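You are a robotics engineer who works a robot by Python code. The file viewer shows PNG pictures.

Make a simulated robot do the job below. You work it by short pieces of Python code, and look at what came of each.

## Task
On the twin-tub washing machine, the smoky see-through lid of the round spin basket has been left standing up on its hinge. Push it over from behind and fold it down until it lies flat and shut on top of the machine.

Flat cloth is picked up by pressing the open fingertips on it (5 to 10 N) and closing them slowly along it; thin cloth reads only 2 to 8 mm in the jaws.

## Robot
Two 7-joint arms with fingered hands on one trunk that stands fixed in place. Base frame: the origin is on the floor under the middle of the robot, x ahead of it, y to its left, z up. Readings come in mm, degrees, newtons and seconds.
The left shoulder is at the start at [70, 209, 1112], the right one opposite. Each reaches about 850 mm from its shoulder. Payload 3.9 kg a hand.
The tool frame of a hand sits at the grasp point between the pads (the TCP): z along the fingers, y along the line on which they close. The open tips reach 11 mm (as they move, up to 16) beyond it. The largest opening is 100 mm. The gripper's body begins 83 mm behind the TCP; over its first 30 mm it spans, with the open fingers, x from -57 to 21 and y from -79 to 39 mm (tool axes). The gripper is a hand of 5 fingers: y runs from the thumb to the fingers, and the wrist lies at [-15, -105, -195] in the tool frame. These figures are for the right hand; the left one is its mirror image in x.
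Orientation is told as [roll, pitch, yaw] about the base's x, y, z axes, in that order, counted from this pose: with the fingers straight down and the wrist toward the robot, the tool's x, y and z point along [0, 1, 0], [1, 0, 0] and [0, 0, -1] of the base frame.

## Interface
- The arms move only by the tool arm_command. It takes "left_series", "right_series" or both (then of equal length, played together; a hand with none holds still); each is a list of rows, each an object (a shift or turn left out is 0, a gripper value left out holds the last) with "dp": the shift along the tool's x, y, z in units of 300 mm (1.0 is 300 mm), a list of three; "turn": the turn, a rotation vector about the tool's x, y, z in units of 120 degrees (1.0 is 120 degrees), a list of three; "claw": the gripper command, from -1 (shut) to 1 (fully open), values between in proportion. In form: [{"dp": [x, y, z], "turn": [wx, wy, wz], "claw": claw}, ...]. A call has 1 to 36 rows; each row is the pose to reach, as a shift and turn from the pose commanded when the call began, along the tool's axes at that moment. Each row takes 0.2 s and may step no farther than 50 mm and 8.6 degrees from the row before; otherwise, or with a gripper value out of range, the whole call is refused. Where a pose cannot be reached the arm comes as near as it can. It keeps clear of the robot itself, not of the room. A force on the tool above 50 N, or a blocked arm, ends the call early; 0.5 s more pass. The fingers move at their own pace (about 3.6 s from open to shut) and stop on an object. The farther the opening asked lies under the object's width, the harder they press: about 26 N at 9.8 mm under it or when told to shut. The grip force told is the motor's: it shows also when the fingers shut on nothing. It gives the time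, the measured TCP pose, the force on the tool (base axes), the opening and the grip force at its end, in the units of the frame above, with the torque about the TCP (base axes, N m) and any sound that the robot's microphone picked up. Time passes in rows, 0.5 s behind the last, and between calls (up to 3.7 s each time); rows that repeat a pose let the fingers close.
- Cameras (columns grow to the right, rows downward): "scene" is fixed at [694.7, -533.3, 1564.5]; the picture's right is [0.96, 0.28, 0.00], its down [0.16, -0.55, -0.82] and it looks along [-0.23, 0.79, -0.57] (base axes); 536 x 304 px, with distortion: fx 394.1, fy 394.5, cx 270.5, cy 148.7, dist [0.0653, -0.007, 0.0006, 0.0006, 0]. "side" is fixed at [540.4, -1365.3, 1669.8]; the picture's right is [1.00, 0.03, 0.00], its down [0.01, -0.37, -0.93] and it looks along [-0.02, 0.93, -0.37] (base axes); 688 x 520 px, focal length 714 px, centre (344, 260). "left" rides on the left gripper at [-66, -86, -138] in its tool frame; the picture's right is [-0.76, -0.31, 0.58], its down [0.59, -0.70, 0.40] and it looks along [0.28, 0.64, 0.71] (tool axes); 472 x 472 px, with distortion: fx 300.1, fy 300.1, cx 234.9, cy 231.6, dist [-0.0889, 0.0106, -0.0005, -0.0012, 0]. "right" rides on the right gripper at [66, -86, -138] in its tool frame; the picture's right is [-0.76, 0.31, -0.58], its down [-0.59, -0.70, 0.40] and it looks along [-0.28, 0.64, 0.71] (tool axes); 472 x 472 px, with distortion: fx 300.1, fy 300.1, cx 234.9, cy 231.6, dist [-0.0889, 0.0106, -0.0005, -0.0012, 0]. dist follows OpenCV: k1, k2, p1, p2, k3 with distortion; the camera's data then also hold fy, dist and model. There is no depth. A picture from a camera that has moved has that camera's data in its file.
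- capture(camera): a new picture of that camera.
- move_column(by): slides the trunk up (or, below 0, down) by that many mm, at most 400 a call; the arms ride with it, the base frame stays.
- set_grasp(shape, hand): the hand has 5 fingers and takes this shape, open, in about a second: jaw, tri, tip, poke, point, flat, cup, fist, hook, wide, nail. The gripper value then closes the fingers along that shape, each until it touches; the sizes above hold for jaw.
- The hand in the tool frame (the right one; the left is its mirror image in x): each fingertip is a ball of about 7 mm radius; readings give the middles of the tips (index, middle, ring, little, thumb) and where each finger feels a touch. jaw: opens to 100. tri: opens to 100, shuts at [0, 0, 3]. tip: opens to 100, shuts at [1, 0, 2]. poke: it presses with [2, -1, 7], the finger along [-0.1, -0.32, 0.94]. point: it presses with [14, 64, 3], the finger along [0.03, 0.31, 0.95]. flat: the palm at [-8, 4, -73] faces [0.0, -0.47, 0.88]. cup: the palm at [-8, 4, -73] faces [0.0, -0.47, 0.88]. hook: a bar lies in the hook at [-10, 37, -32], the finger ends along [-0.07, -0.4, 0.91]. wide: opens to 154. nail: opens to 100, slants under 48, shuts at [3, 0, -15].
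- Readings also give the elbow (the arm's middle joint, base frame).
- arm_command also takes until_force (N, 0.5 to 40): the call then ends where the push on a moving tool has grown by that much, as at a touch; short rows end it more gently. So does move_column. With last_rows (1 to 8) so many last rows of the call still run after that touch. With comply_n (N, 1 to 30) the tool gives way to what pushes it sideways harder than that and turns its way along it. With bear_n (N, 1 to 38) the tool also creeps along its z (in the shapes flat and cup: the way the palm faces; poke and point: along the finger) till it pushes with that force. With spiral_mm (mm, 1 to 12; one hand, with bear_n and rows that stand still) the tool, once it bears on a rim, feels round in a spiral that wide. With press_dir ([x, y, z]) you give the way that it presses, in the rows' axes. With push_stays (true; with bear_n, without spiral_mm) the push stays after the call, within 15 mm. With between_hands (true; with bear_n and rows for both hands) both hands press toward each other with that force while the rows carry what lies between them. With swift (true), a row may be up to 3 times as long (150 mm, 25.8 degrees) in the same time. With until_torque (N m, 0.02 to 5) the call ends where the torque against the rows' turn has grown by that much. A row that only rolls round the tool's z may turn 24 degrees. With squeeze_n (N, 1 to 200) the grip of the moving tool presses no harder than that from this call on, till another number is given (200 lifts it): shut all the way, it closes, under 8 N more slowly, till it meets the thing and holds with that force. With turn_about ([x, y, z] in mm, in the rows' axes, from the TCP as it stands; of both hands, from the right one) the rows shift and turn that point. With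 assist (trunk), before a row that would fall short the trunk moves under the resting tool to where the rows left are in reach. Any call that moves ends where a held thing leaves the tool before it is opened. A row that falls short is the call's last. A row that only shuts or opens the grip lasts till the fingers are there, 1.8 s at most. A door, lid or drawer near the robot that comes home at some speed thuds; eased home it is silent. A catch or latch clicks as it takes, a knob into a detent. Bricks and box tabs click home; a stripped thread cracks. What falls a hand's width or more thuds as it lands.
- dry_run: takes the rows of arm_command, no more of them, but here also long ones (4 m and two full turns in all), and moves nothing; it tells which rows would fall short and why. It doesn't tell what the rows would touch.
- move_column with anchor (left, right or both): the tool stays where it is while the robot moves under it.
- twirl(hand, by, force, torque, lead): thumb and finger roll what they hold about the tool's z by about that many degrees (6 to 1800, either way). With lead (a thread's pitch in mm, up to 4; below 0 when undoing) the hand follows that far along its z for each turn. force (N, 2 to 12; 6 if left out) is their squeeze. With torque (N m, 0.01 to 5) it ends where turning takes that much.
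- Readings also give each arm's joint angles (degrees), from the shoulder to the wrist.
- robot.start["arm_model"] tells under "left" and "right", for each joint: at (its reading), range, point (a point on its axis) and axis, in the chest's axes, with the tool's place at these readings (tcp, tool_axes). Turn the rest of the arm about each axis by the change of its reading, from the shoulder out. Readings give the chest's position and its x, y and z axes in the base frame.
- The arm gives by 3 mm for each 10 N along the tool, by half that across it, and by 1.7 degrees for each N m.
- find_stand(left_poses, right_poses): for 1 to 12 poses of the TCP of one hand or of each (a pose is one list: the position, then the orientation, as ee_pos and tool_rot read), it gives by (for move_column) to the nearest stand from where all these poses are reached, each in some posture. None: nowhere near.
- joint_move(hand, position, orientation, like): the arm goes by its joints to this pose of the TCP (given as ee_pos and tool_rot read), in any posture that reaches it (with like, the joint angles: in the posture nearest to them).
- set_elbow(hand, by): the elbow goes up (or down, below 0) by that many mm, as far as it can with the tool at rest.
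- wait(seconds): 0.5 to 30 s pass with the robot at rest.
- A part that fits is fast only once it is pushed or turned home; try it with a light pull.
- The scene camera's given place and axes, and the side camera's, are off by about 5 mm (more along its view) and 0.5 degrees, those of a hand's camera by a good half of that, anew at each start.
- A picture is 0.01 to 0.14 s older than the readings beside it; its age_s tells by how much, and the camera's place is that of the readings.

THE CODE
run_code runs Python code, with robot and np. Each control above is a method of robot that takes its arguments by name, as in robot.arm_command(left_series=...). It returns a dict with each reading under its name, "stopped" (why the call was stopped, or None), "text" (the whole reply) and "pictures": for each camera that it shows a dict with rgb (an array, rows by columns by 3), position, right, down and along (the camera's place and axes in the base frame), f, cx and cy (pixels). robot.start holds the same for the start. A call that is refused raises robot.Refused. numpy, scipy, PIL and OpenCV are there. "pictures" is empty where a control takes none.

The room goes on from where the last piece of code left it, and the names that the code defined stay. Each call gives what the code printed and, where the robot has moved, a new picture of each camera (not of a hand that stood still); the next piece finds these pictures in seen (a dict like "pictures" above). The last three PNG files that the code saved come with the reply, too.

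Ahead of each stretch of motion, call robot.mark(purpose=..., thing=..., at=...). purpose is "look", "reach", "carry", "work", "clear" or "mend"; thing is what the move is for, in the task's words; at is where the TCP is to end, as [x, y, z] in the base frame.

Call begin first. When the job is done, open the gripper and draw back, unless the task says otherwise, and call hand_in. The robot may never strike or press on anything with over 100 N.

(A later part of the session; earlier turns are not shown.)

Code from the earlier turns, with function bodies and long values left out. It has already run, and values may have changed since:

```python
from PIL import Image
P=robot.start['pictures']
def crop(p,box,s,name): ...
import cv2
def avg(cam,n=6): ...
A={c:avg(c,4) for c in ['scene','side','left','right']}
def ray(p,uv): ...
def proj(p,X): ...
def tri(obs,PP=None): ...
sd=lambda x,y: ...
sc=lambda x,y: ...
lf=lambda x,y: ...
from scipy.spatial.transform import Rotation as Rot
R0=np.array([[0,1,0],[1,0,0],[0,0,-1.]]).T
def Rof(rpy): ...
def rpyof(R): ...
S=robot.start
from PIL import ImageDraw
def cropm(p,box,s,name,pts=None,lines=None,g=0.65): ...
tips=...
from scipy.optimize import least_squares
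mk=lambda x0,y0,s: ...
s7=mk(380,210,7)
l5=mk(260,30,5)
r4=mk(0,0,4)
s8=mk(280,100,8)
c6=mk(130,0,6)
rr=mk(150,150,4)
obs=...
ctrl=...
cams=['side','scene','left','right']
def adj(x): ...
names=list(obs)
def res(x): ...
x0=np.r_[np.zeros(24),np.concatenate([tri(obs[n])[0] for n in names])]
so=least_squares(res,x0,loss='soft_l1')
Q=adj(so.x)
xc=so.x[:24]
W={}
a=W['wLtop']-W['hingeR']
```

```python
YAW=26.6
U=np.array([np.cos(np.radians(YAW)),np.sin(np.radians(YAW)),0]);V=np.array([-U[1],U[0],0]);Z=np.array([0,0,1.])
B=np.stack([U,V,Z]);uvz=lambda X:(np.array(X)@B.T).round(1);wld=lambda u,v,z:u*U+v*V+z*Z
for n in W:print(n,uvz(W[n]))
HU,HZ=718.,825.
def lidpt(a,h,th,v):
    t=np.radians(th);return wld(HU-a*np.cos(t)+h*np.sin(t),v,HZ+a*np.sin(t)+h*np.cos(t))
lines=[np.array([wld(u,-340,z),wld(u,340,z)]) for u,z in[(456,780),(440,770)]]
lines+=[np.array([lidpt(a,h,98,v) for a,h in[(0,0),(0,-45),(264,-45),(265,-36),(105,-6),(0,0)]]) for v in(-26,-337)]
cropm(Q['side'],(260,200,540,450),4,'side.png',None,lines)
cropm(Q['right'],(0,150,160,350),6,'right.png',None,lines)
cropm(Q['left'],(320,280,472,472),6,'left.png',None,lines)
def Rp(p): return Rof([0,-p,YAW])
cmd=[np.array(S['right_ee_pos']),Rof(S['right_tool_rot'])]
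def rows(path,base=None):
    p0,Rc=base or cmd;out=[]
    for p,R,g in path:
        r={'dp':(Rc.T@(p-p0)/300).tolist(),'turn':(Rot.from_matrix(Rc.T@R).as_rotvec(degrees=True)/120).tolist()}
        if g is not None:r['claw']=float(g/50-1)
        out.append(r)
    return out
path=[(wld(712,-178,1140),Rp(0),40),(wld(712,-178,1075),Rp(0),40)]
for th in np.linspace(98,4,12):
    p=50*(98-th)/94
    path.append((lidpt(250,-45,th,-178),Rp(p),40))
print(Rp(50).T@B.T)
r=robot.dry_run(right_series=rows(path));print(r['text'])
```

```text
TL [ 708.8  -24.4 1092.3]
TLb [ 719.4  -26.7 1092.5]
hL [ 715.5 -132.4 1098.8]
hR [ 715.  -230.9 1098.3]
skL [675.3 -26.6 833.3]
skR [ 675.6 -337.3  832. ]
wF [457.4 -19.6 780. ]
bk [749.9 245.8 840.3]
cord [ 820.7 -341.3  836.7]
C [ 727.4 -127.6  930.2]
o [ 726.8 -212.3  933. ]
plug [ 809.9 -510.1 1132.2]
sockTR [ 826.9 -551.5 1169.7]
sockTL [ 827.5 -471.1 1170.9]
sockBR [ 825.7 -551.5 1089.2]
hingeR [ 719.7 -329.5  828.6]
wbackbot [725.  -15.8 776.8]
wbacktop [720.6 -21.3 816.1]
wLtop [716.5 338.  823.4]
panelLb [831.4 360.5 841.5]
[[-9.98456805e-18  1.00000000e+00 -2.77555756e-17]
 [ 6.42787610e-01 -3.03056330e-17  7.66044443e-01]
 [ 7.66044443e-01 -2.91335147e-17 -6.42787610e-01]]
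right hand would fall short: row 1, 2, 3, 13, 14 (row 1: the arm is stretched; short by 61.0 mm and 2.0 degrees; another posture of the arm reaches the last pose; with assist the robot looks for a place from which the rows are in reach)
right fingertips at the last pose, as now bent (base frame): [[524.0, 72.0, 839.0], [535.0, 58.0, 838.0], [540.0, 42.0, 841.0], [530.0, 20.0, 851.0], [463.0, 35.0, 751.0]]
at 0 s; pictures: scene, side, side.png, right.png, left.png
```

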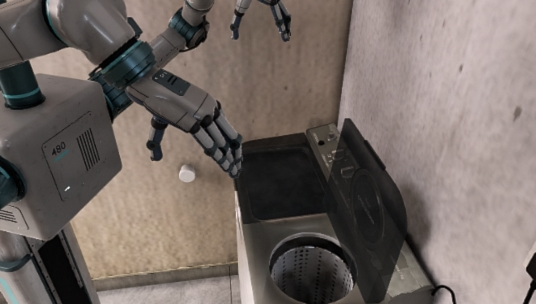

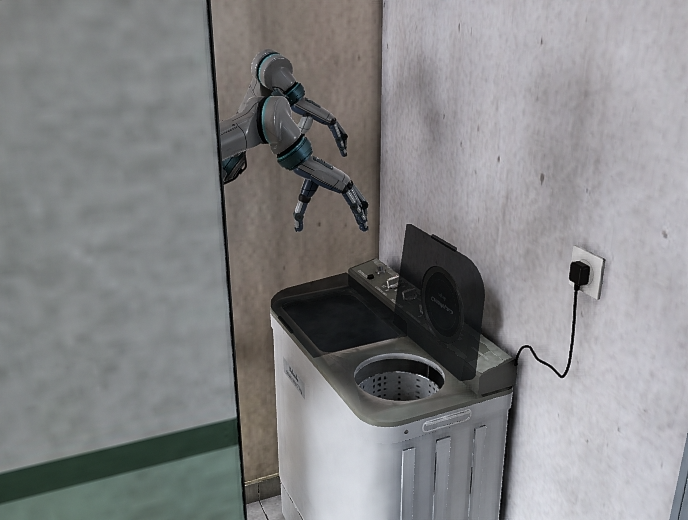

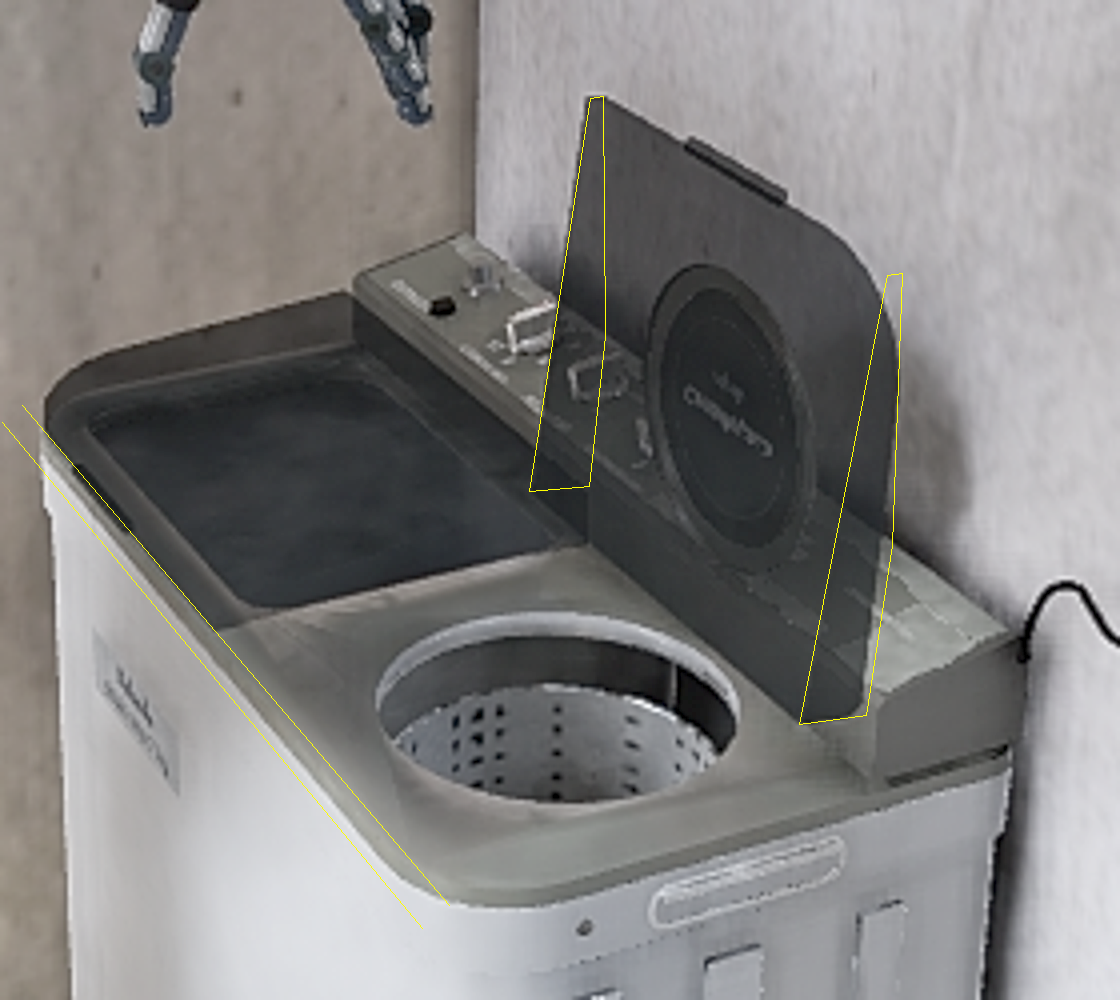

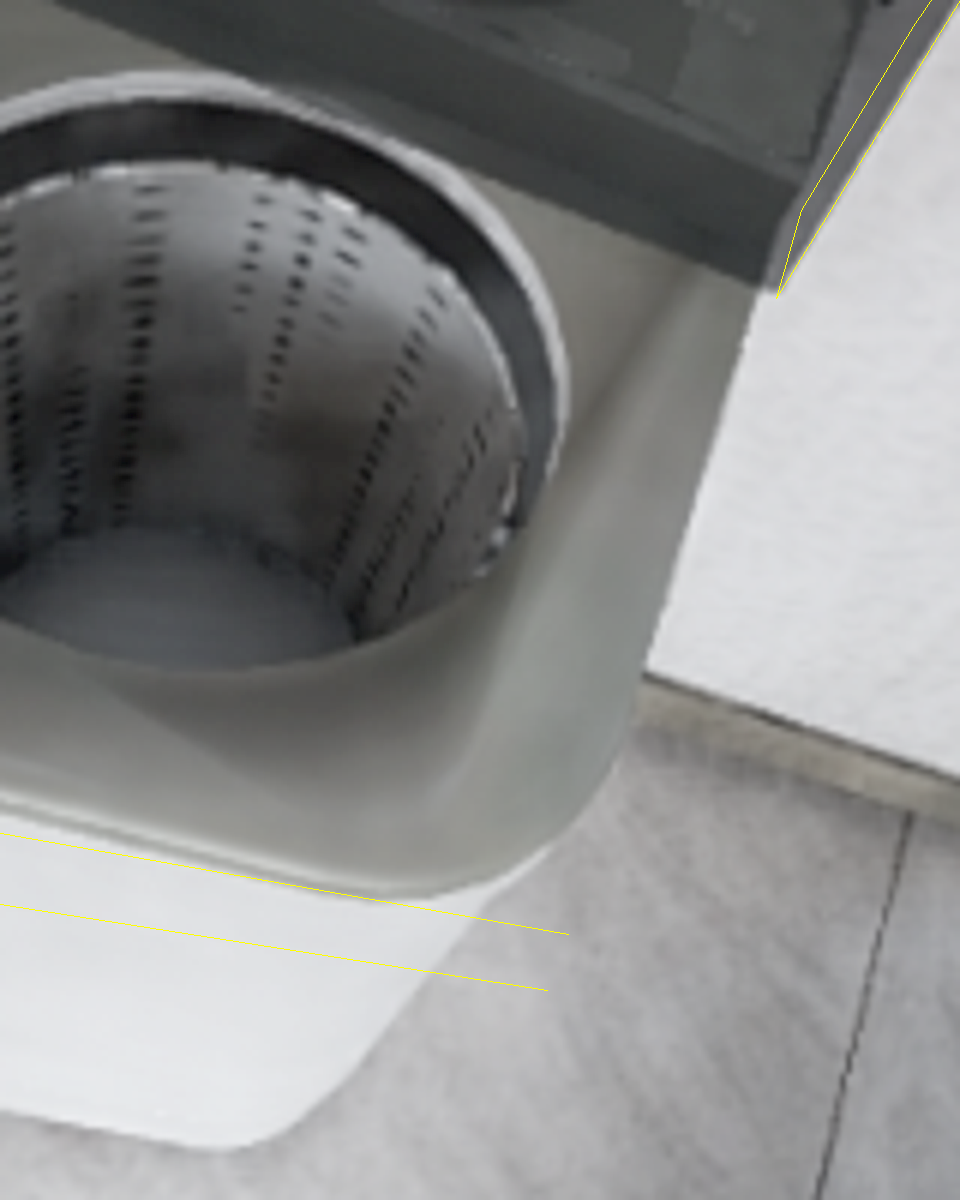

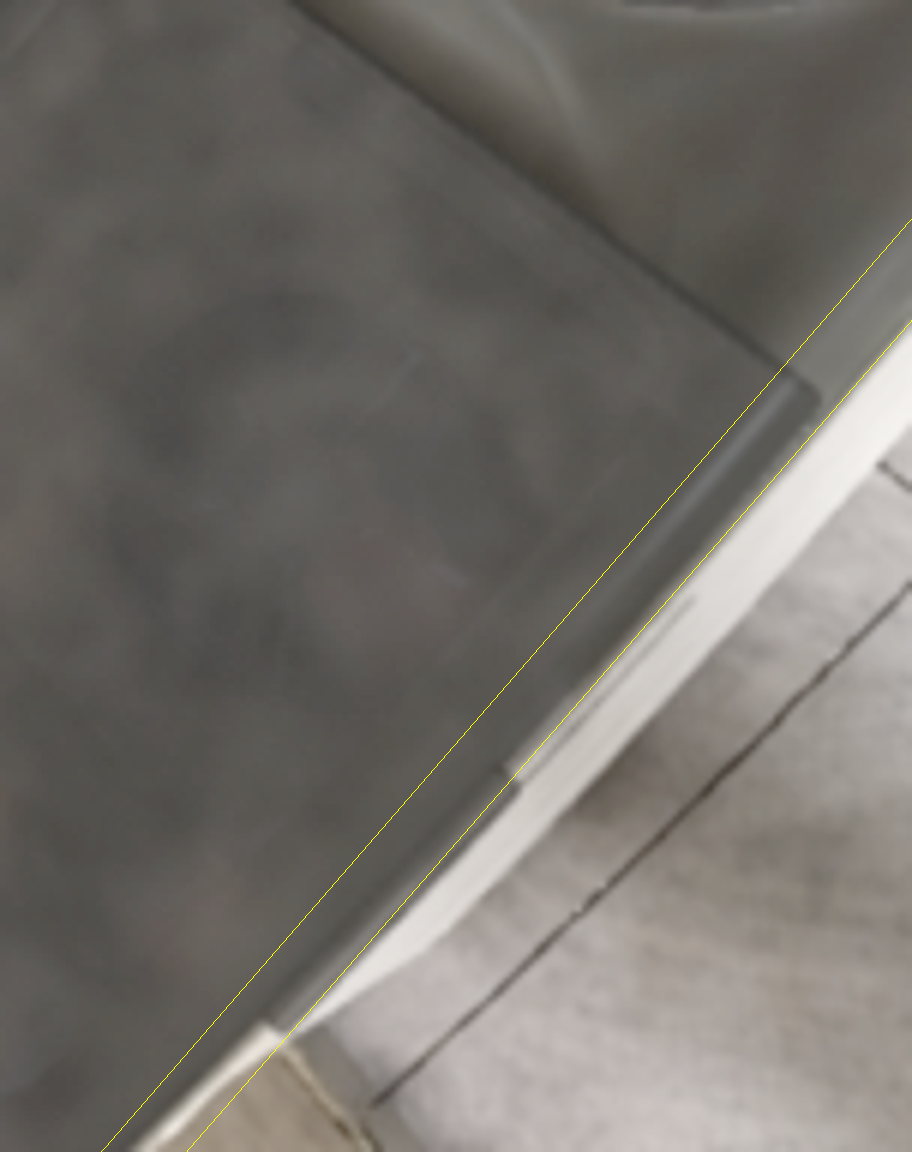

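```python
base={h:[np.array(S[h+'_ee_pos']),Rof(S[h+'_tool_rot'])] for h in['left','right']}
def test(h,p0,p1,v,yaw=YAW):
    Rq=lambda p:Rof([0,-p,yaw])
    path=[(wld(705,v,1140),Rq(p0),40),(wld(712,v,1070),Rq(p0),40)]
    for th in np.linspace(98,0,12):
        p=p0+(p1-p0)*(98-th)/98
        path.append((lidpt(250,-45,th,v),Rq(p),40))
    path.append((wld(435,v,770),Rq(p1),40))
    r=robot.dry_run(**{h+'_series':rows(path,base[h])});print(h,p0,p1,v,r['text'].split('\n')[0][:260]);return r
for h,p0,p1,v in[('right',20,50,-178),('right',25,40,-178),('right',25,30,-178),('right',25,60,-178),('left',0,50,-178),('left',0,30,-178),('left',10,40,-160),('left',0,50,-90),('left',10,60,-160)]:
    r=test(h,p0,p1,v)
print(r.keys())
```

```text
right 20 50 -178 right hand would fall short: row 13, 14, 15 (row 13: joint 5, 7 at its end (1 is at the shoulder); short by 39.0 mm and 3.0 degrees; another posture of the arm reaches the last pose; with assist the robot looks for a place from which the rows are in reach)
right 25 40 -178 right hand would fall short: row 14, 15 (row 14: joint 5, 7 at its end (1 is at the shoulder); short by 21.0 mm and 1.0 degrees; another posture of the arm reaches the last pose; with assist the robot looks for a place from which the rows are in reach)
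right 25 30 -178 every row is in reach
right 25 60 -178 right hand would fall short: row 12, 13, 14, 15 (row 12: joint 5, 7 at its end (1 is at the shoulder); short by 41.0 mm and 4.0 degrees; another posture of the arm reaches the last pose; with assist the robot looks for a place from which the rows are in reach)
left 0 50 -178 left hand would fall short: row 2, 3, 9, 10, 11, 12, 13, 14, 15 (row 2: joint 3, 7 at its end (1 is at the shoulder); short by 48.0 mm and 0.0 degrees; another posture of the arm reaches the last pose; with assist the robot looks for a place from which the row
left 0 30 -178 left hand would fall short: row 2, 3, 8, 9, 10, 11, 12, 13, 14, 15 (row 2: joint 3, 7 at its end (1 is at the shoulder); short by 48.0 mm and 0.0 degrees; another posture of the arm reaches the last pose; with assist the robot looks for a place from which the 
left 10 40 -160 left hand would fall short: row 2, 3, 4, 10, 11, 12, 13, 14, 15 (row 2: joint 3, 7 at its end (1 is at the shoulder); short by 71.0 mm and 0.0 degrees; another posture of the arm reaches the last pose; with assist the robot looks for a place from which the row
left 0 50 -90 left hand would fall short: row 10, 11, 12, 13, 14, 15 (row 10: joint 3, 7 at its end (1 is at the shoulder); short by 36.0 mm and 4.0 degrees; another posture of the arm reaches the last pose; with assist the robot looks for a place from which the rows are in
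left 10 60 -160 left hand would fall short: row 2, 3, 4, 8, 9, 10, 11, 12, 13, 14, 15 (row 2: joint 3, 7 at its end (1 is at the shoulder); short by 71.0 mm and 0.0 degrees; another posture of the arm reaches the last pose; with assist the robot looks for a place from which t
dict_keys(['stopped', 'text', 'left hand would fall short', 'left fingertips at the last pose, as now bent (base frame)', 'pictures'])
at 0 s; pictures: scene, side
```

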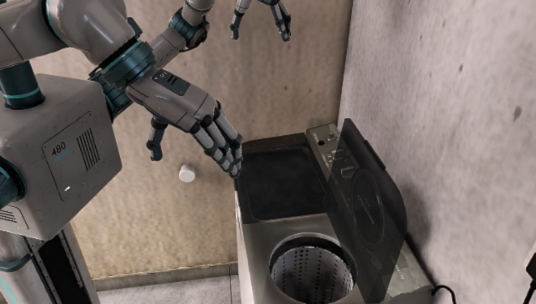

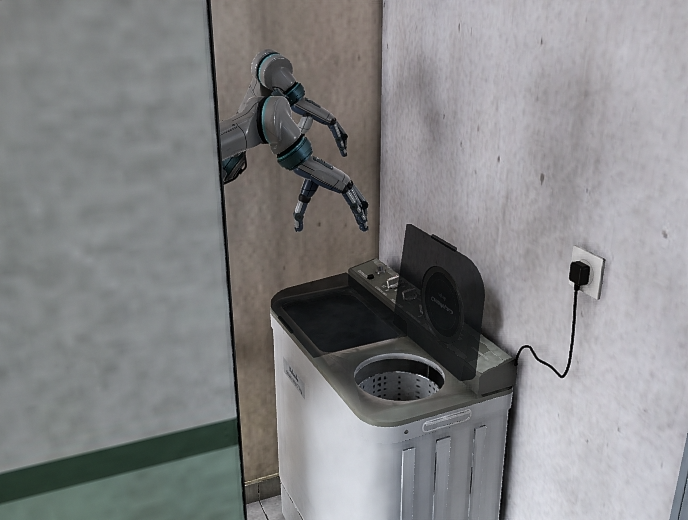

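```python
AM=S['arm_model']['right'];chest=np.array(S['chest position'])
q0=np.array(AM['at']);rng=np.array(AM['range']);pt=np.array(AM['point']);ax=np.array(AM['axis']);ax/=np.linalg.norm(ax,axis=1)[:,None]
def fk(q):
    R=np.eye(3);t=np.zeros(3);J=[]
    for i in range(7):
        J.append(R@pt[i]+t+chest)
        Ri=Rot.from_rotvec(ax[i]*np.radians(q[i]-q0[i])).as_matrix()
        t=t+R@(pt[i]-Ri@pt[i]);R=R@Ri
    return R@np.array(AM['tcp'])+t+chest,R@np.array(AM['tool_axes']).T,np.array(J)
def ik(p,R,q,lim=True):
    def f(x):
        a,b,_=fk(x);return np.r_[a-p,300*Rot.from_matrix(b@R.T).as_rotvec(),0.02*(x-q)]
    s=least_squares(f,np.clip(q,rng[:,0]+.1,rng[:,1]-.1),bounds=(rng[:,0],rng[:,1]));return s.x,np.linalg.norm(s.fun[:6])
np.set_printoptions(suppress=True,linewidth=160)
def sim(path,q=q0):
    for p,R,g in path:
        q,e=ik(p,R,q);J=fk(q)[2];print(uvz(p),q.round(0),round(e,1),'elbow',J[3].round(0),'wr',J[5].round(0))
    return q
def interp(a,b,n):
    out=[]
    for s in np.linspace(0,1,n+1)[1:]:
        out.append((a[0]+(b[0]-a[0])*s,a[1]@Rot.from_rotvec(Rot.from_matrix(a[1].T@b[1]).as_rotvec()*s).as_matrix(),b[2]))
    return out
path=interp(cmd,(wld(705,-178,1140),Rp(20),40),4)
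for th in np.linspace(98,0,12):
    path.append((lidpt(250,-45,th,-178),Rp(20+25*(98-th)/98),40))
q=sim(path)
def test2(p0,p1,v,dy,roll=0):
    Rq=lambda s:Rot.from_rotvec(U*np.radians(roll*s)).as_matrix()@Rof([0,-(p0+(p1-p0)*s),YAW+dy*s])
    path=[(wld(705,v,1140),Rq(0),40),(wld(712,v,1070),Rq(0),40)]
    for th in np.linspace(98,0,20):
        path.append((lidpt(250,-45,th,v),Rq((98-th)/98),40))
    path.append((wld(435,v,770),Rq(1),40))
    r=robot.dry_run(right_series=rows(path));print(p0,p1,v,dy,roll,r['text'].split('\n')[0][:150])
for a in[(20,45,-178,-10),(20,45,-178,10),(20,45,-178,20),(20,45,-178,0,10),(20,45,-178,0,-10),(20,45,-210,0),(20,45,-210,10),(20,35,-178,0),(15,35,-178,0)]:test2(*a)
```

```text
[ 451.9 -298.7 1216.8] [159.  31.  52.  95. -40. -71.  58.] 0.0 elbow [ 179. -336. 1348.] wr [ 423. -109. 1402.]
[ 536.3 -258.5 1191.2] [149.  20.  54.  86. -48. -58.  56.] 0.0 elbow [ 228. -284. 1343.] wr [ 470.  -49. 1365.]
[ 620.6 -218.2 1165.6] [138.   8.  55.  71. -53. -49.  51.] 0.0 elbow [ 274. -224. 1317.] wr [ 518.   10. 1326.]
[ 705. -178. 1140.] [124.  -7.  58.  47. -55. -44.  41.] 0.0 elbow [ 313. -150. 1258.] wr [ 569.   69. 1287.]
[ 708.2 -178.  1078.8] [123.  -7.  52.  53. -61. -35.  46.] 0.0 elbow [ 318. -152. 1250.] wr [ 572.   70. 1226.]
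[ 669.  -178.  1074.3] [135.  -4.  42.  73. -71. -23.  63.] 0.0 elbow [ 287. -167. 1299.] wr [ 532.   50. 1215.]
[ 631.  -178.  1063.7] [ 138.    3.   45.   88. -101.  -25.   91.] 0.0 elbow [ 278. -203. 1314.] wr [ 493.   31. 1197.]
[ 595.1 -178.  1047.3] [ 136.   12.   50.  100. -119.  -34.  107.] 0.0 elbow [ 282. -245. 1306.] wr [ 456.   12. 1174.]
[ 562.2 -178.  1025.6] [ 133.   18.   52.  110. -130.  -43.  118.] 0.0 elbow [ 286. -277. 1292.] wr [ 422.   -5. 1145.]
[ 533.  -178.   999.1] [ 129.   23.   53.  118. -139.  -52.  127.] 0.0 elbow [ 293. -299. 1273.] wr [ 392.  -20. 1111.]
[ 508.3 -178.   968.3] [ 124.   26.   52.  124. -148.  -60.  134.] 0.0 elbow [ 302. -314. 1249.] wr [ 366.  -33. 1072.]
[ 488.6 -178.   934.1] [ 118.   27.   50.  128. -156.  -69.  140.] 0.0 elbow [ 314. -321. 1221.] wr [ 345.  -43. 1030.]
[ 474.5 -178.   897.2] [ 111.   27.   48.  128. -164.  -76.  145.] 0.0 elbow [ 325. -322. 1188.] wr [329. -51. 985.]
[ 466.2 -178.   858.7] [ 116.   12.   34.  126. -164.  -86.  168.] 0.0 elbow [ 338. -253. 1213.] wr [319. -56. 939.]
[ 464.  -178.   819.3] [ 108.    9.   33.  121. -164.  -94.  172.] 8.0 elbow [ 351. -236. 1176.] wr [311. -51. 895.]
[ 468. -178.  780.] [  99.    6.   33.  115. -164.  -99.  172.] 21.0 elbow [ 358. -224. 1133.] wr [308. -39. 855.]
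20 45 -178 -10 0 every row is in reach
20 45 -178 10 0 right hand would fall short: row 23 (row 23: joint 3, 5 at its end (1 is at the shoulder); short by 25.0 mm and 1.0 degrees; another posture of the ar
20 45 -178 20 0 every row is in reach
20 45 -178 0 10 right hand would fall short: row 18, 19, 20, 21, 22, 23 (row 18: joint 5, 7 at its end (1 is at the shoulder); short by 13.0 mm and 1.0 degrees; anoth
20 45 -178 0 -10 every row is in reach
20 45 -210 0 0 right hand would fall short: row 18, 19, 20, 21, 22, 23 (row 18: joint 5, 7 at its end (1 is at the shoulder); short by 12.0 mm and 1.0 degrees; anoth
20 45 -210 10 0 right hand would fall short: row 23 (row 23: joint 3, 5 at its end (1 is at the shoulder); short by 25.0 mm and 1.0 degrees; another posture of the ar
20 35 -178 0 0 every row is in reach
15 35 -178 0 0 every row is in reach
at 0 s; pictures: scene, side
```

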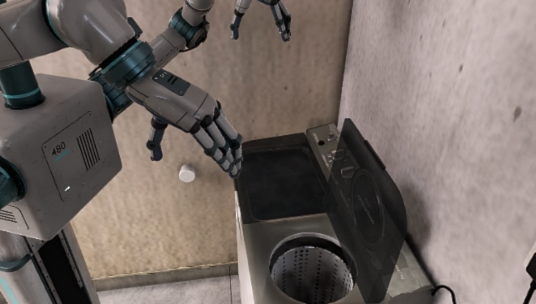

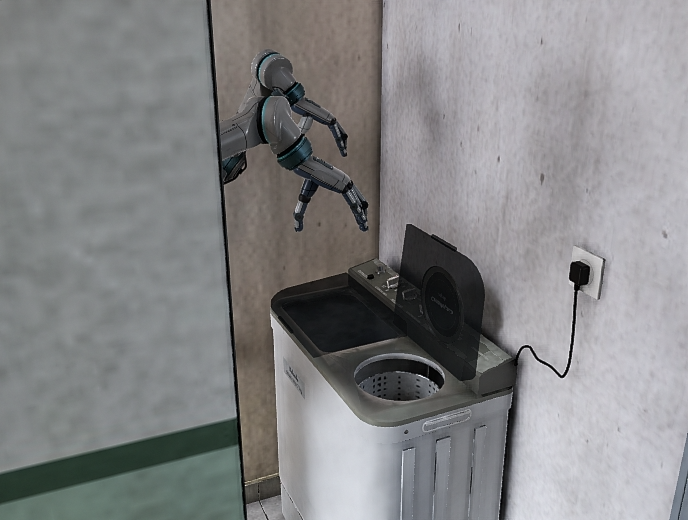

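```python
VV=-174.
P3=wld(711,VV,1070);P0=cmd[0].copy();P1=P0+np.array([120,150,-25.]);P2=wld(716,VV,1190)
ts=np.linspace(0,1,400)[:,None];C=(1-ts)**3*P0+3*(1-ts)**2*ts*P1+3*(1-ts)*ts**2*P2+ts**3*P3
L=np.r_[0,np.cumsum(np.linalg.norm(np.diff(C,axis=0),axis=1))]
N=21;t=np.linspace(0,1,N+1)[1:];s=6*t**2-8*t**3+3*t**4
rv=Rot.from_matrix(cmd[1].T@Rp(17)).as_rotvec()
path=[]
for si in s:
    p=np.array([np.interp(si*L[-1],L,C[:,k]) for k in range(3)])
    R=cmd[1]@Rot.from_rotvec(rv*min(1,si/.85)).as_matrix()
    path.append((p,R,50))
    print(uvz(p),'finger',uvz(p+R@[-11,33,8]),'little',uvz(p+R@[-43,31,-15]),'thumb',uvz(p+R@[0,-33,7]))
print(np.diff(np.r_[0,s]).max()*L[-1])
d=robot.dry_run(right_series=rows(path));print(d['text'])
```

```text
[ 372.7 -336.6 1241.7] finger [ 400.8 -357.1 1233.8] little [ 389.1 -386.9 1256.8] thumb [ 341.3 -326.5 1234.5]
[ 386.9 -330.  1239.6] finger [ 415.4 -350.2 1232.1] little [ 403.8 -380.1 1255. ] thumb [ 355.5 -320.4 1232.1]
[ 408.3 -320.1 1236.5] finger [ 437.3 -339.7 1229.6] little [ 425.8 -369.8 1252.3] thumb [ 376.8 -311.1 1228.3]
[ 435.1 -307.6 1232.3] finger [ 464.7 -326.6 1226.2] little [ 453.4 -356.9 1248.8] thumb [ 403.6 -299.4 1223.5]
[ 465.6 -293.3 1227.3] finger [ 495.8 -311.5 1222. ] little [ 484.8 -342.  1244.4] thumb [ 434.1 -286.  1217.5]
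[ 498.4 -277.9 1221.2] finger [ 529.3 -295.2 1216.9] little [ 518.6 -325.9 1239.1] thumb [ 467.  -271.6 1210.6]
[ 532.1 -261.9 1214. ] finger [ 563.7 -278.3 1210.6] little [ 553.2 -309.2 1232.7] thumb [ 500.9 -256.6 1202.4]
[ 565.5 -246.  1205.4] finger [ 597.7 -261.4 1203. ] little [ 587.6 -292.6 1225. ] thumb [ 534.5 -241.7 1192.9]
[ 597.6 -230.7 1195.2] finger [ 630.2 -245.  1193.8] little [ 620.4 -276.4 1215.6] thumb [ 566.8 -227.4 1181.7]
[ 627.1 -216.4 1183.1] finger [ 660.2 -229.8 1182.7] little [ 650.7 -261.4 1204.4] thumb [ 596.6 -214.  1168.9]
[ 653.2 -203.7 1169.1] finger [ 686.6 -216.3 1169.5] little [ 677.4 -248.  1191.1] thumb [ 623.  -202.2 1154. ]
[ 674.7 -193.1 1153.1] finger [ 708.4 -204.9 1154.3] little [ 699.5 -236.7 1175.8] thumb [ 644.9 -192.3 1137.4]
[ 691.  -185.  1135.7] finger [ 724.8 -196.1 1137.6] little [ 716.2 -228.  1159.1] thumb [ 661.4 -184.9 1119.5]
[ 701.6 -179.5 1118.4] finger [ 735.5 -190.5 1120.4] little [ 726.9 -222.5 1141.8] thumb [ 672.1 -179.5 1102. ]
[ 707.5 -176.3 1102.7] finger [ 741.4 -187.3 1104.7] little [ 732.8 -219.3 1126.1] thumb [ 678.  -176.3 1086.3]
[ 710.1 -174.8 1090. ] finger [ 744.  -185.8 1092. ] little [ 735.4 -217.8 1113.4] thumb [ 680.6 -174.8 1073.6]
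[ 711.  -174.2 1080.7] finger [ 744.9 -185.2 1082.7] little [ 736.2 -217.2 1104.1] thumb [ 681.5 -174.2 1064.3]
[ 711.1 -174.  1074.7] finger [ 745.  -185.  1076.7] little [ 736.4 -217.  1098.1] thumb [ 681.6 -174.  1058.4]
[ 711.1 -174.  1071.4] finger [ 744.9 -185.  1073.4] little [ 736.3 -217.  1094.9] thumb [ 681.5 -174.  1055.1]
[ 711.  -174.  1070.2] finger [ 744.9 -185.  1072.2] little [ 736.3 -217.  1093.6] thumb [ 681.5 -174.  1053.8]
[ 711. -174. 1070.] finger [ 744.9 -185.  1072. ] little [ 736.3 -217.  1093.4] thumb [ 681.5 -174.  1053.7]
38.03298589388429
every row is in reach
right fingertips at the last pose, as now bent (base frame): [[756.0, 193.0, 1086.0], [767.0, 180.0, 1082.0], [773.0, 164.0, 1086.0], [771.0, 146.0, 1105.0], [663.0, 140.0, 1050.0]]
at 0 s; pictures: scene, side
```

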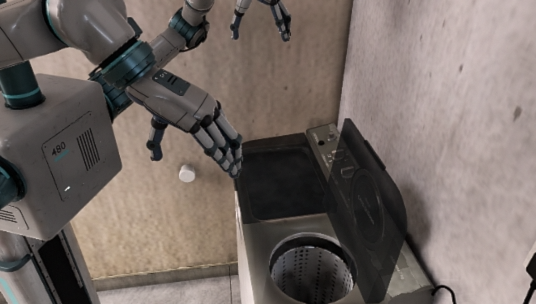

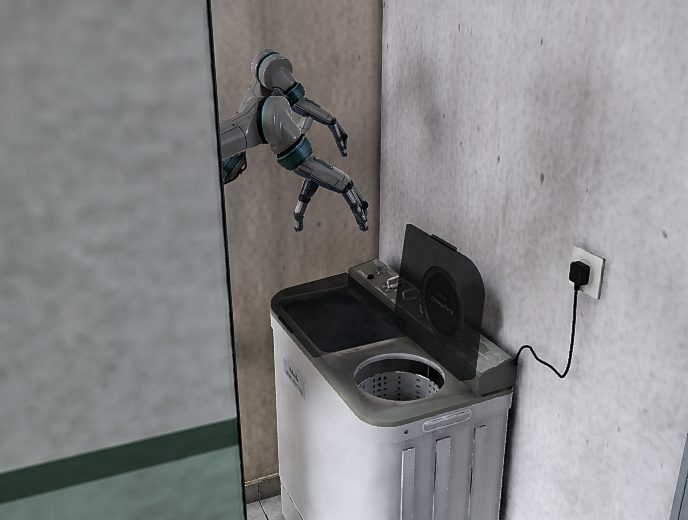

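```python
def go(path,**kw):
    global cmd,last
    r=robot.arm_command(right_series=rows(path),**kw);last=r
    p=np.array(r['right_ee_pos']);R=Rof(r['right_tool_rot'])
    cmd=[path[-1][0].copy(),path[-1][1].copy()] if not r['stopped'] else [p,R]
    print('\n'.join(l for l in r['text'].split('\n') if not l.startswith('left')))
    print('stopped',r['stopped'],'tcp',uvz(p),'aim',uvz(path[-1][0]));print(uvz(p+np.array(r['right_fingertips'])@R.T))
    return r
def look():
    global A,Q
    for c in cams:A[c]=avg(c,3)
    Q=adj(xc)
robot.mark(purpose='reach',thing='back of the spin basket lid',at=P3.round().tolist())
r=go(path)
look()
tp=np.array(r['right_ee_pos'])+np.array(r['right_fingertips'])@Rof(r['right_tool_rot']).T
cropm(Q['side'],(340,150,520,330),6,'side.png',tp)
cropm(Q['scene'],(270,70,430,230),6,'scene.png',tp)
```

```text
time_s: 4.4
right_ee_pos: [711.6, 164.5, 1070.9]
right_tool_rot: [0.1, -17.1, 26.9]
right_contact_force: [1.2, -0.1, 0.3]
right_moment: [-0.02, 0.02, -0.05]
right_opening: 50.2
right_grip_force: 0.1
right_shape: jaw
right_fingertips: [[6.0, 32.0, 4.7], [-11.6, 31.6, 3.8], [-27.2, 33.1, 1.3], [-43.6, 33.5, -12.9], [0.2, -32.9, 2.7]]
right_joint angles: [116.7, -6.5, 61.0, 48.3, -64.6, -43.1, 44.8]
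right_elbow: [329.6, -148.5, 1226.7]
right joints allow a turn about the tool's z of: [30.0, -30.0]
trunk travel left (down, up): [-754.0, 86.0]
chest position: [-0.4, -0.0, 1112.5]
chest axes: [[1.0, 0.0, 0.0], [0.0, 1.0, 0.0], [0.0, 0.0, 1.0]]
stopped None tcp [ 709.9 -171.5 1070.9] aim [ 711. -174. 1070.]
[[ 741.9 -165.4 1075.8]
 [ 741.3 -183.  1076.5]
 [ 742.1 -198.6 1079.3]
 [ 738.4 -215.  1093. ]
 [ 679.3 -171.5 1058.6]]
at 4 s; pictures: scene, right, side, side.png, scene.png
```

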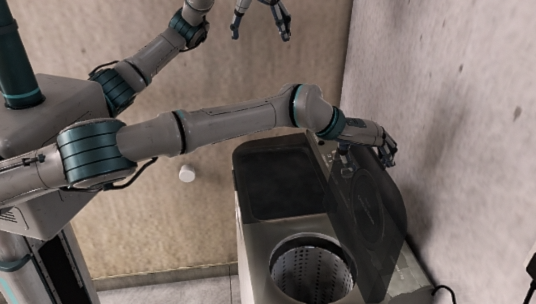

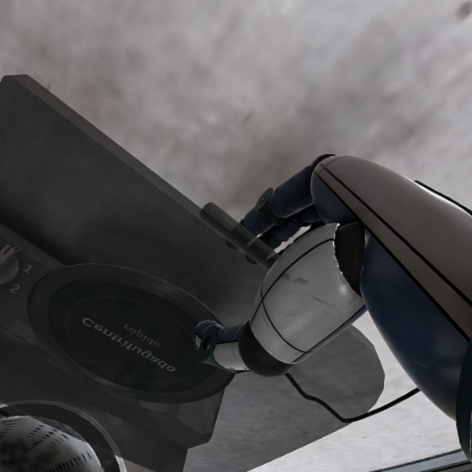

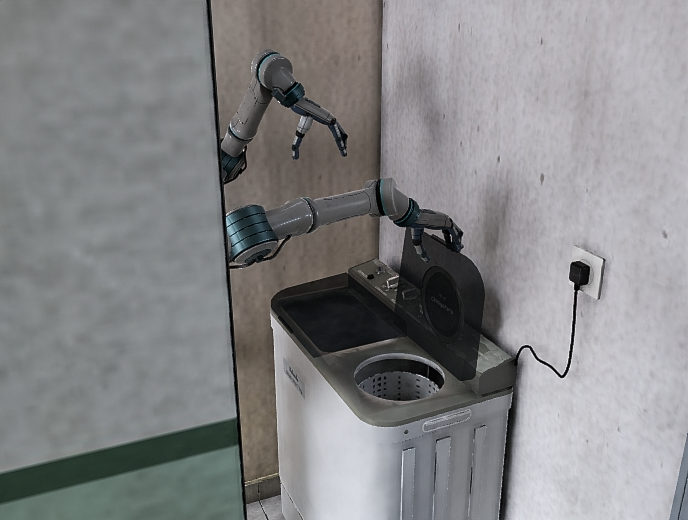

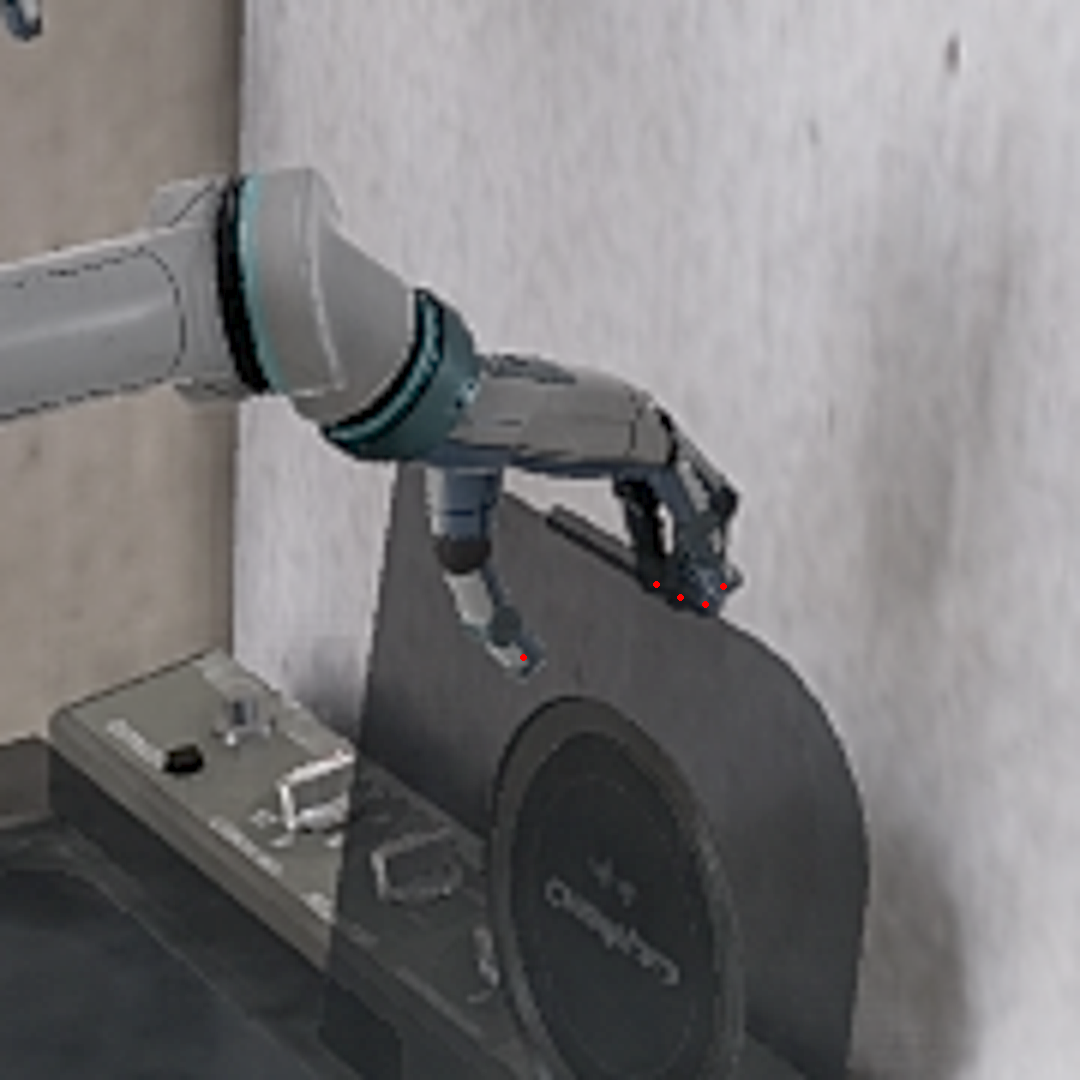

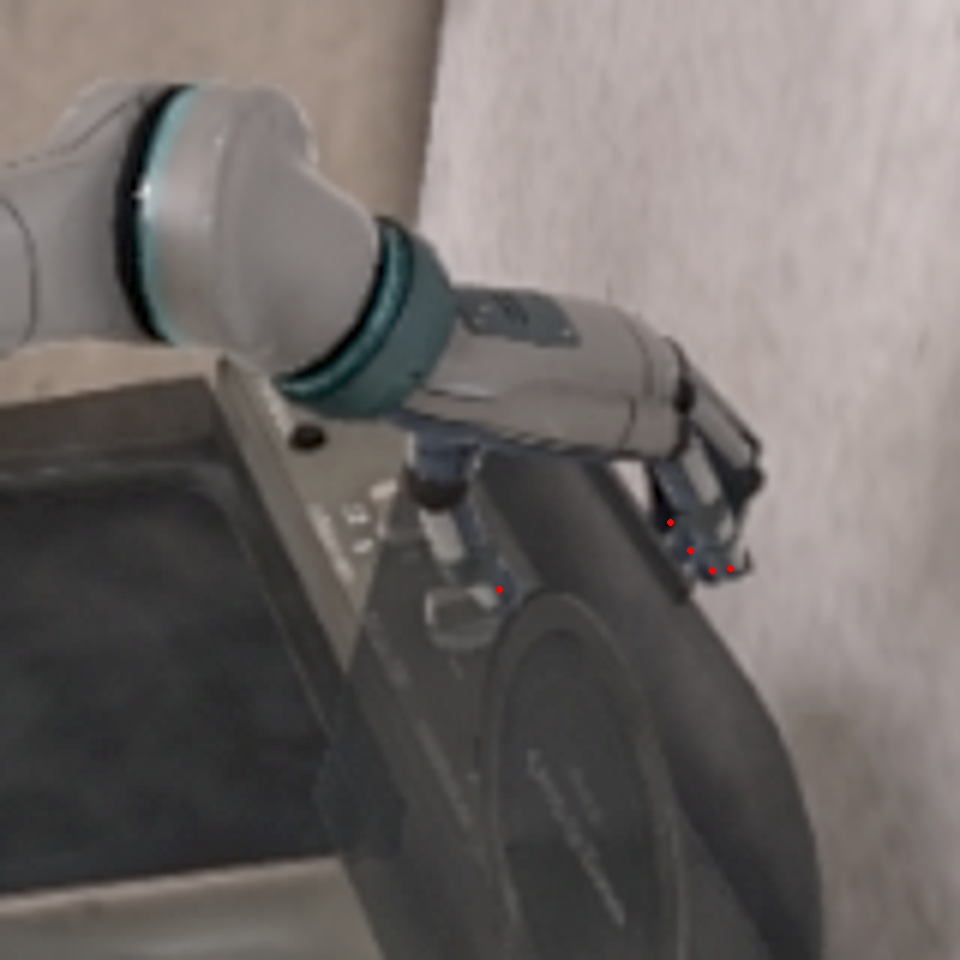

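```python
F=np.array([-11,32,4.]);T=np.array([0,-33,3.])
f0=uvz(cmd[0]+cmd[1]@F);r0=np.hypot(f0[0]-HU,f0[2]-HZ);al0=np.degrees(np.arctan2(f0[2]-HZ,HU-f0[0]));print(f0,r0,al0)
def arc(al,p1=43,dy=-6,r1=224):
    s=(al0-al)/(al0-0)
    s=min(s,1)
    R=Rof([0,-(17+(p1-17)*s),YAW+dy*s*s])
    rad=r0+(r1-r0)*s
    f=wld(HU-rad*np.cos(np.radians(al)),f0[1],HZ+rad*np.sin(np.radians(al)))
    return (f-R@F,R,50)
for p1,dy in[(43,0),(43,-4),(43,-7),(47,-7),(50,-10),(40,0),(40,-4)]:
    pa=[arc(a,p1,dy) for a in np.linspace(al0,0,25)[1:]]
    pa.append((pa[-1][0]-25*U-25*Z,pa[-1][1],50))
    print(p1,dy,robot.dry_run(right_series=rows(pa))['text'].split('\n')[0][:150])
for a in np.linspace(al0,0,11):
    p,R,_=arc(a);t=uvz(p+R@T);print(round(a),uvz(p),'thumb',t,np.hypot(t[0]-HU,t[2]-HZ).round(1))
def dense(L):
    return np.vstack([np.linspace(a,b,15) for a,b in zip(L[:-1],L[1:])])
def lidlines(th):
    l=[dense(np.array([lidpt(a,h,th,v) for a,h in[(0,0),(0,-45),(264,-45),(265,-36),(105,-6),(0,0)]])) for v in(-26,-337)]
    l.append(dense(np.array([lidpt(270.5,-41,th,v) for v in(-132,-231)])))
    return l
cropm(Q['right'],(0,50,400,472),3,'right.png',tp,lidlines(98))
```

```text
[ 742.8 -185.  1075.5] 251.72463129380088 95.65397229705593
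43 0 right hand would fall short: row 24, 25 (row 24: joint 5, 7 at its end (1 is at the shoulder); short by 17.0 mm and 1.0 degrees; another posture of th
43 -4 every row is in reach
43 -7 every row is in reach
47 -7 every row is in reach
50 -10 every row is in reach
40 0 right hand would fall short: row 25 (row 25: joint 5, 7 at its end (1 is at the shoulder); short by 23.0 mm and 1.0 degrees; another posture of the ar
40 -4 every row is in reach
96 [ 711. -174. 1070.] thumb [ 680.3 -174.  1057.5] 235.5
86 [ 669.5 -174.  1066.4] thumb [ 639.5 -173.9 1052.5] 240.7
77 [ 629.5 -173.9 1056. ] thumb [ 600.1 -173.7 1040.8] 245.9
67 [ 592.1 -173.7 1039.2] thumb [ 563.4 -173.4 1022.6] 250.9
57 [ 558.3 -173.5 1016.5] thumb [ 530.4 -173.   998.7] 255.7
48 [ 528.9 -173.2  988.7] thumb [ 501.8 -172.5  969.7] 260.2
38 [ 504.7 -172.9  956.7] thumb [ 478.6 -171.9  936.4] 264.0
29 [ 486.4 -172.6  921.4] thumb [ 461.2 -171.3  899.9] 267.5
19 [ 474.2 -172.2  883.8] thumb [ 450.  -170.5  861.2] 270.4
10 [ 468.4 -171.8  845. ] thumb [ 445.3 -169.8  821.3] 272.7
0 [ 469.2 -171.3  806.1] thumb [ 447.2 -169.   781.4] 274.3
at 4 s; pictures: scene, side, right.png
```

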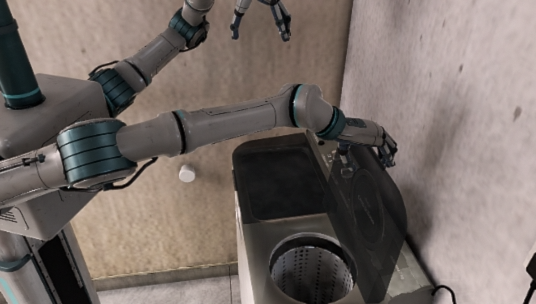

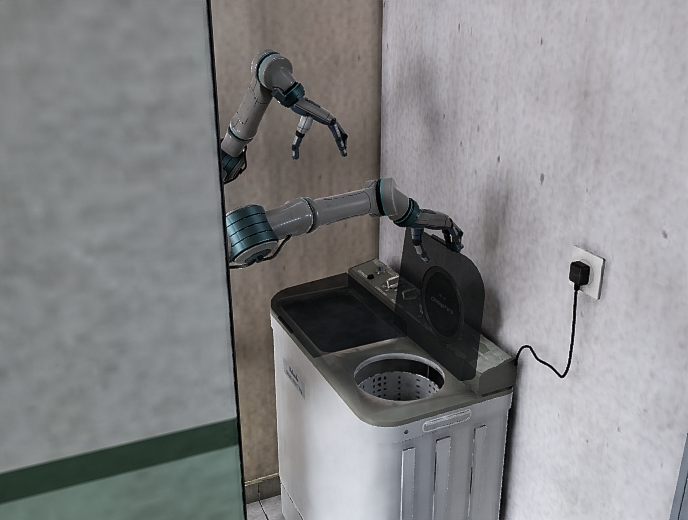

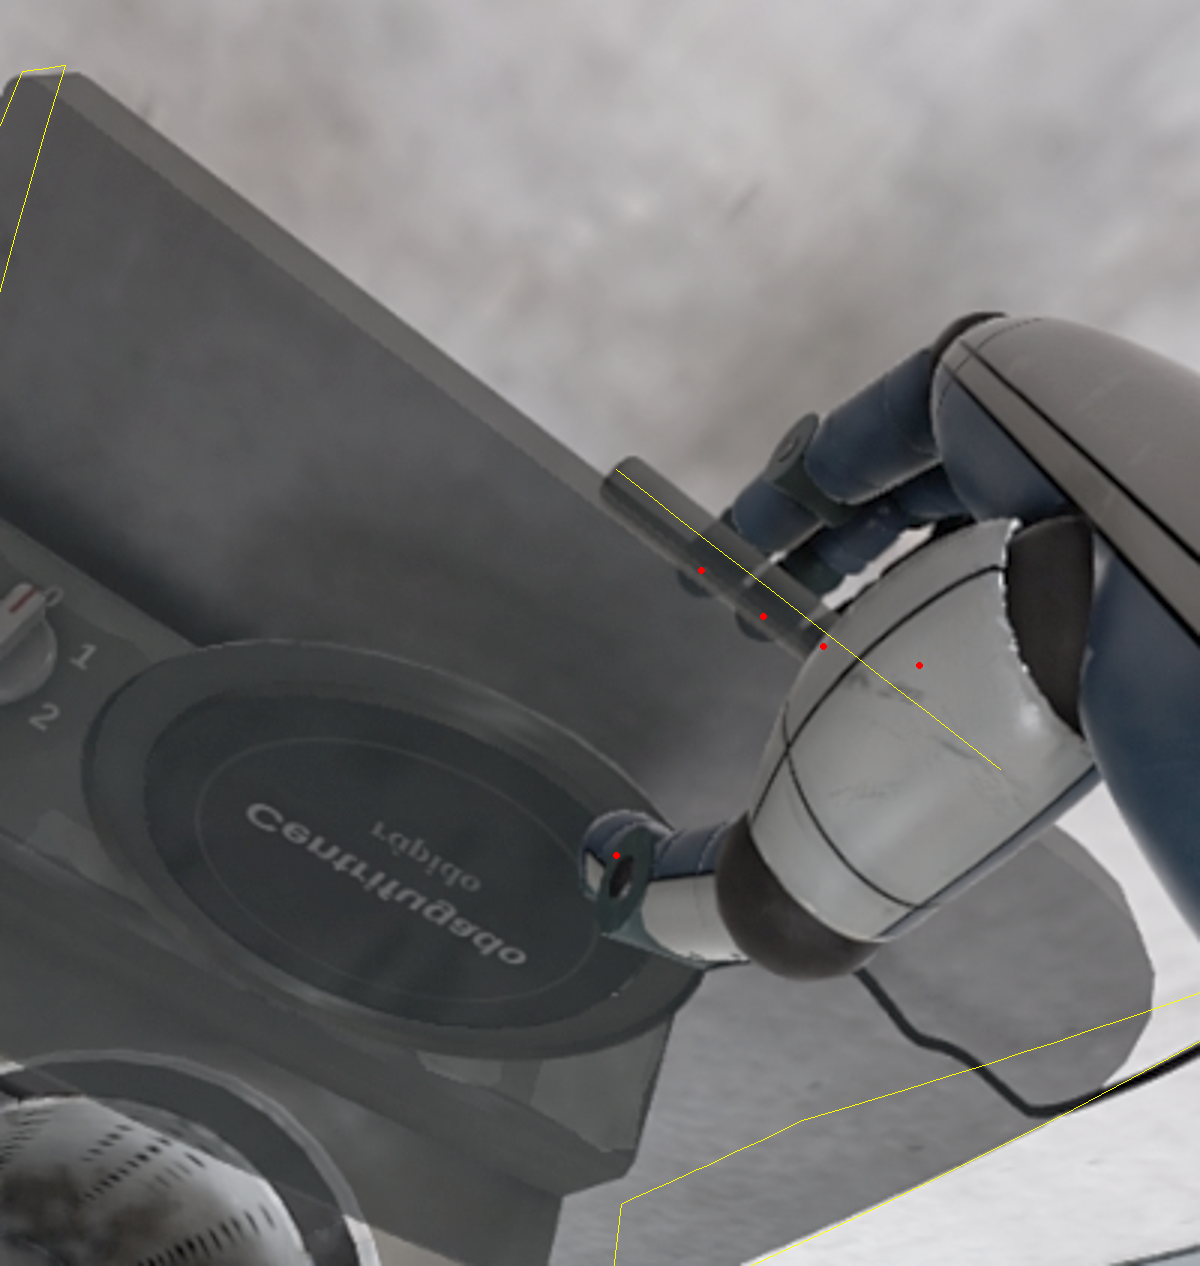

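```python
t=np.linspace(0,1,23)[1:];s=3*t**2-2*t**3
path=[arc(al0+(28-al0)*si,47,-7) for si in s]
robot.mark(purpose='work',thing='spin basket lid',at=path[-1][0].round().tolist())
r=go(path)
look()
tp=np.array(r['right_ee_pos'])+np.array(r['right_fingertips'])@Rof(r['right_tool_rot']).T
cropm(Q['side'],(280,230,520,440),5,'side.png',tp,lidlines(33))
cropm(Q['scene'],(200,110,420,304),5,'scene.png',tp,lidlines(33))
cropm(Q['right'],(0,50,400,472),3,'right.png',tp,lidlines(33))
```

```text
time_s: 9.2
right_ee_pos: [508.3, 63.8, 917.7]
right_tool_rot: [-0.2, -38.0, 23.3]
right_contact_force: [0.0, -0.9, -2.4]
right_moment: [0.0, -0.02, -0.01]
right_opening: 50.9
right_grip_force: 0.1
right_shape: jaw
right_fingertips: [[6.0, 32.0, 4.7], [-11.6, 31.6, 3.8], [-27.2, 33.1, 1.3], [-43.6, 33.5, -12.9], [0.2, -32.9, 2.7]]
right_touch: [-, -, -, -, [0.2, -27.2, 0.0]]
right_joint angles: [118.0, 20.2, 47.1, 127.6, -152.9, -79.4, 150.6]
right_elbow: [324.9, -286.8, 1222.9]
right joints allow a turn about the tool's z of: [80.0, -10.0]
trunk travel left (down, up): [-754.0, 86.0]
chest position: [-0.4, 0.7, 1112.1]
chest axes: [[1.0, 0.0, -0.0001], [0.0, 1.0, 0.0], [0.0001, 0.0, 1.0]]
stopped None tcp [ 483.1 -170.5  917.7] aim [ 486.2 -172.3  917.3]
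[[ 511.5 -166.2  933.7]
 [ 509.6 -183.7  934.2]
 [ 508.3 -199.3  937.1]
 [ 498.9 -215.1  948.6]
 [ 458.9 -169.   895.3]]
at 9 s; pictures: scene, right, side, side.png, scene.png, right.png
```

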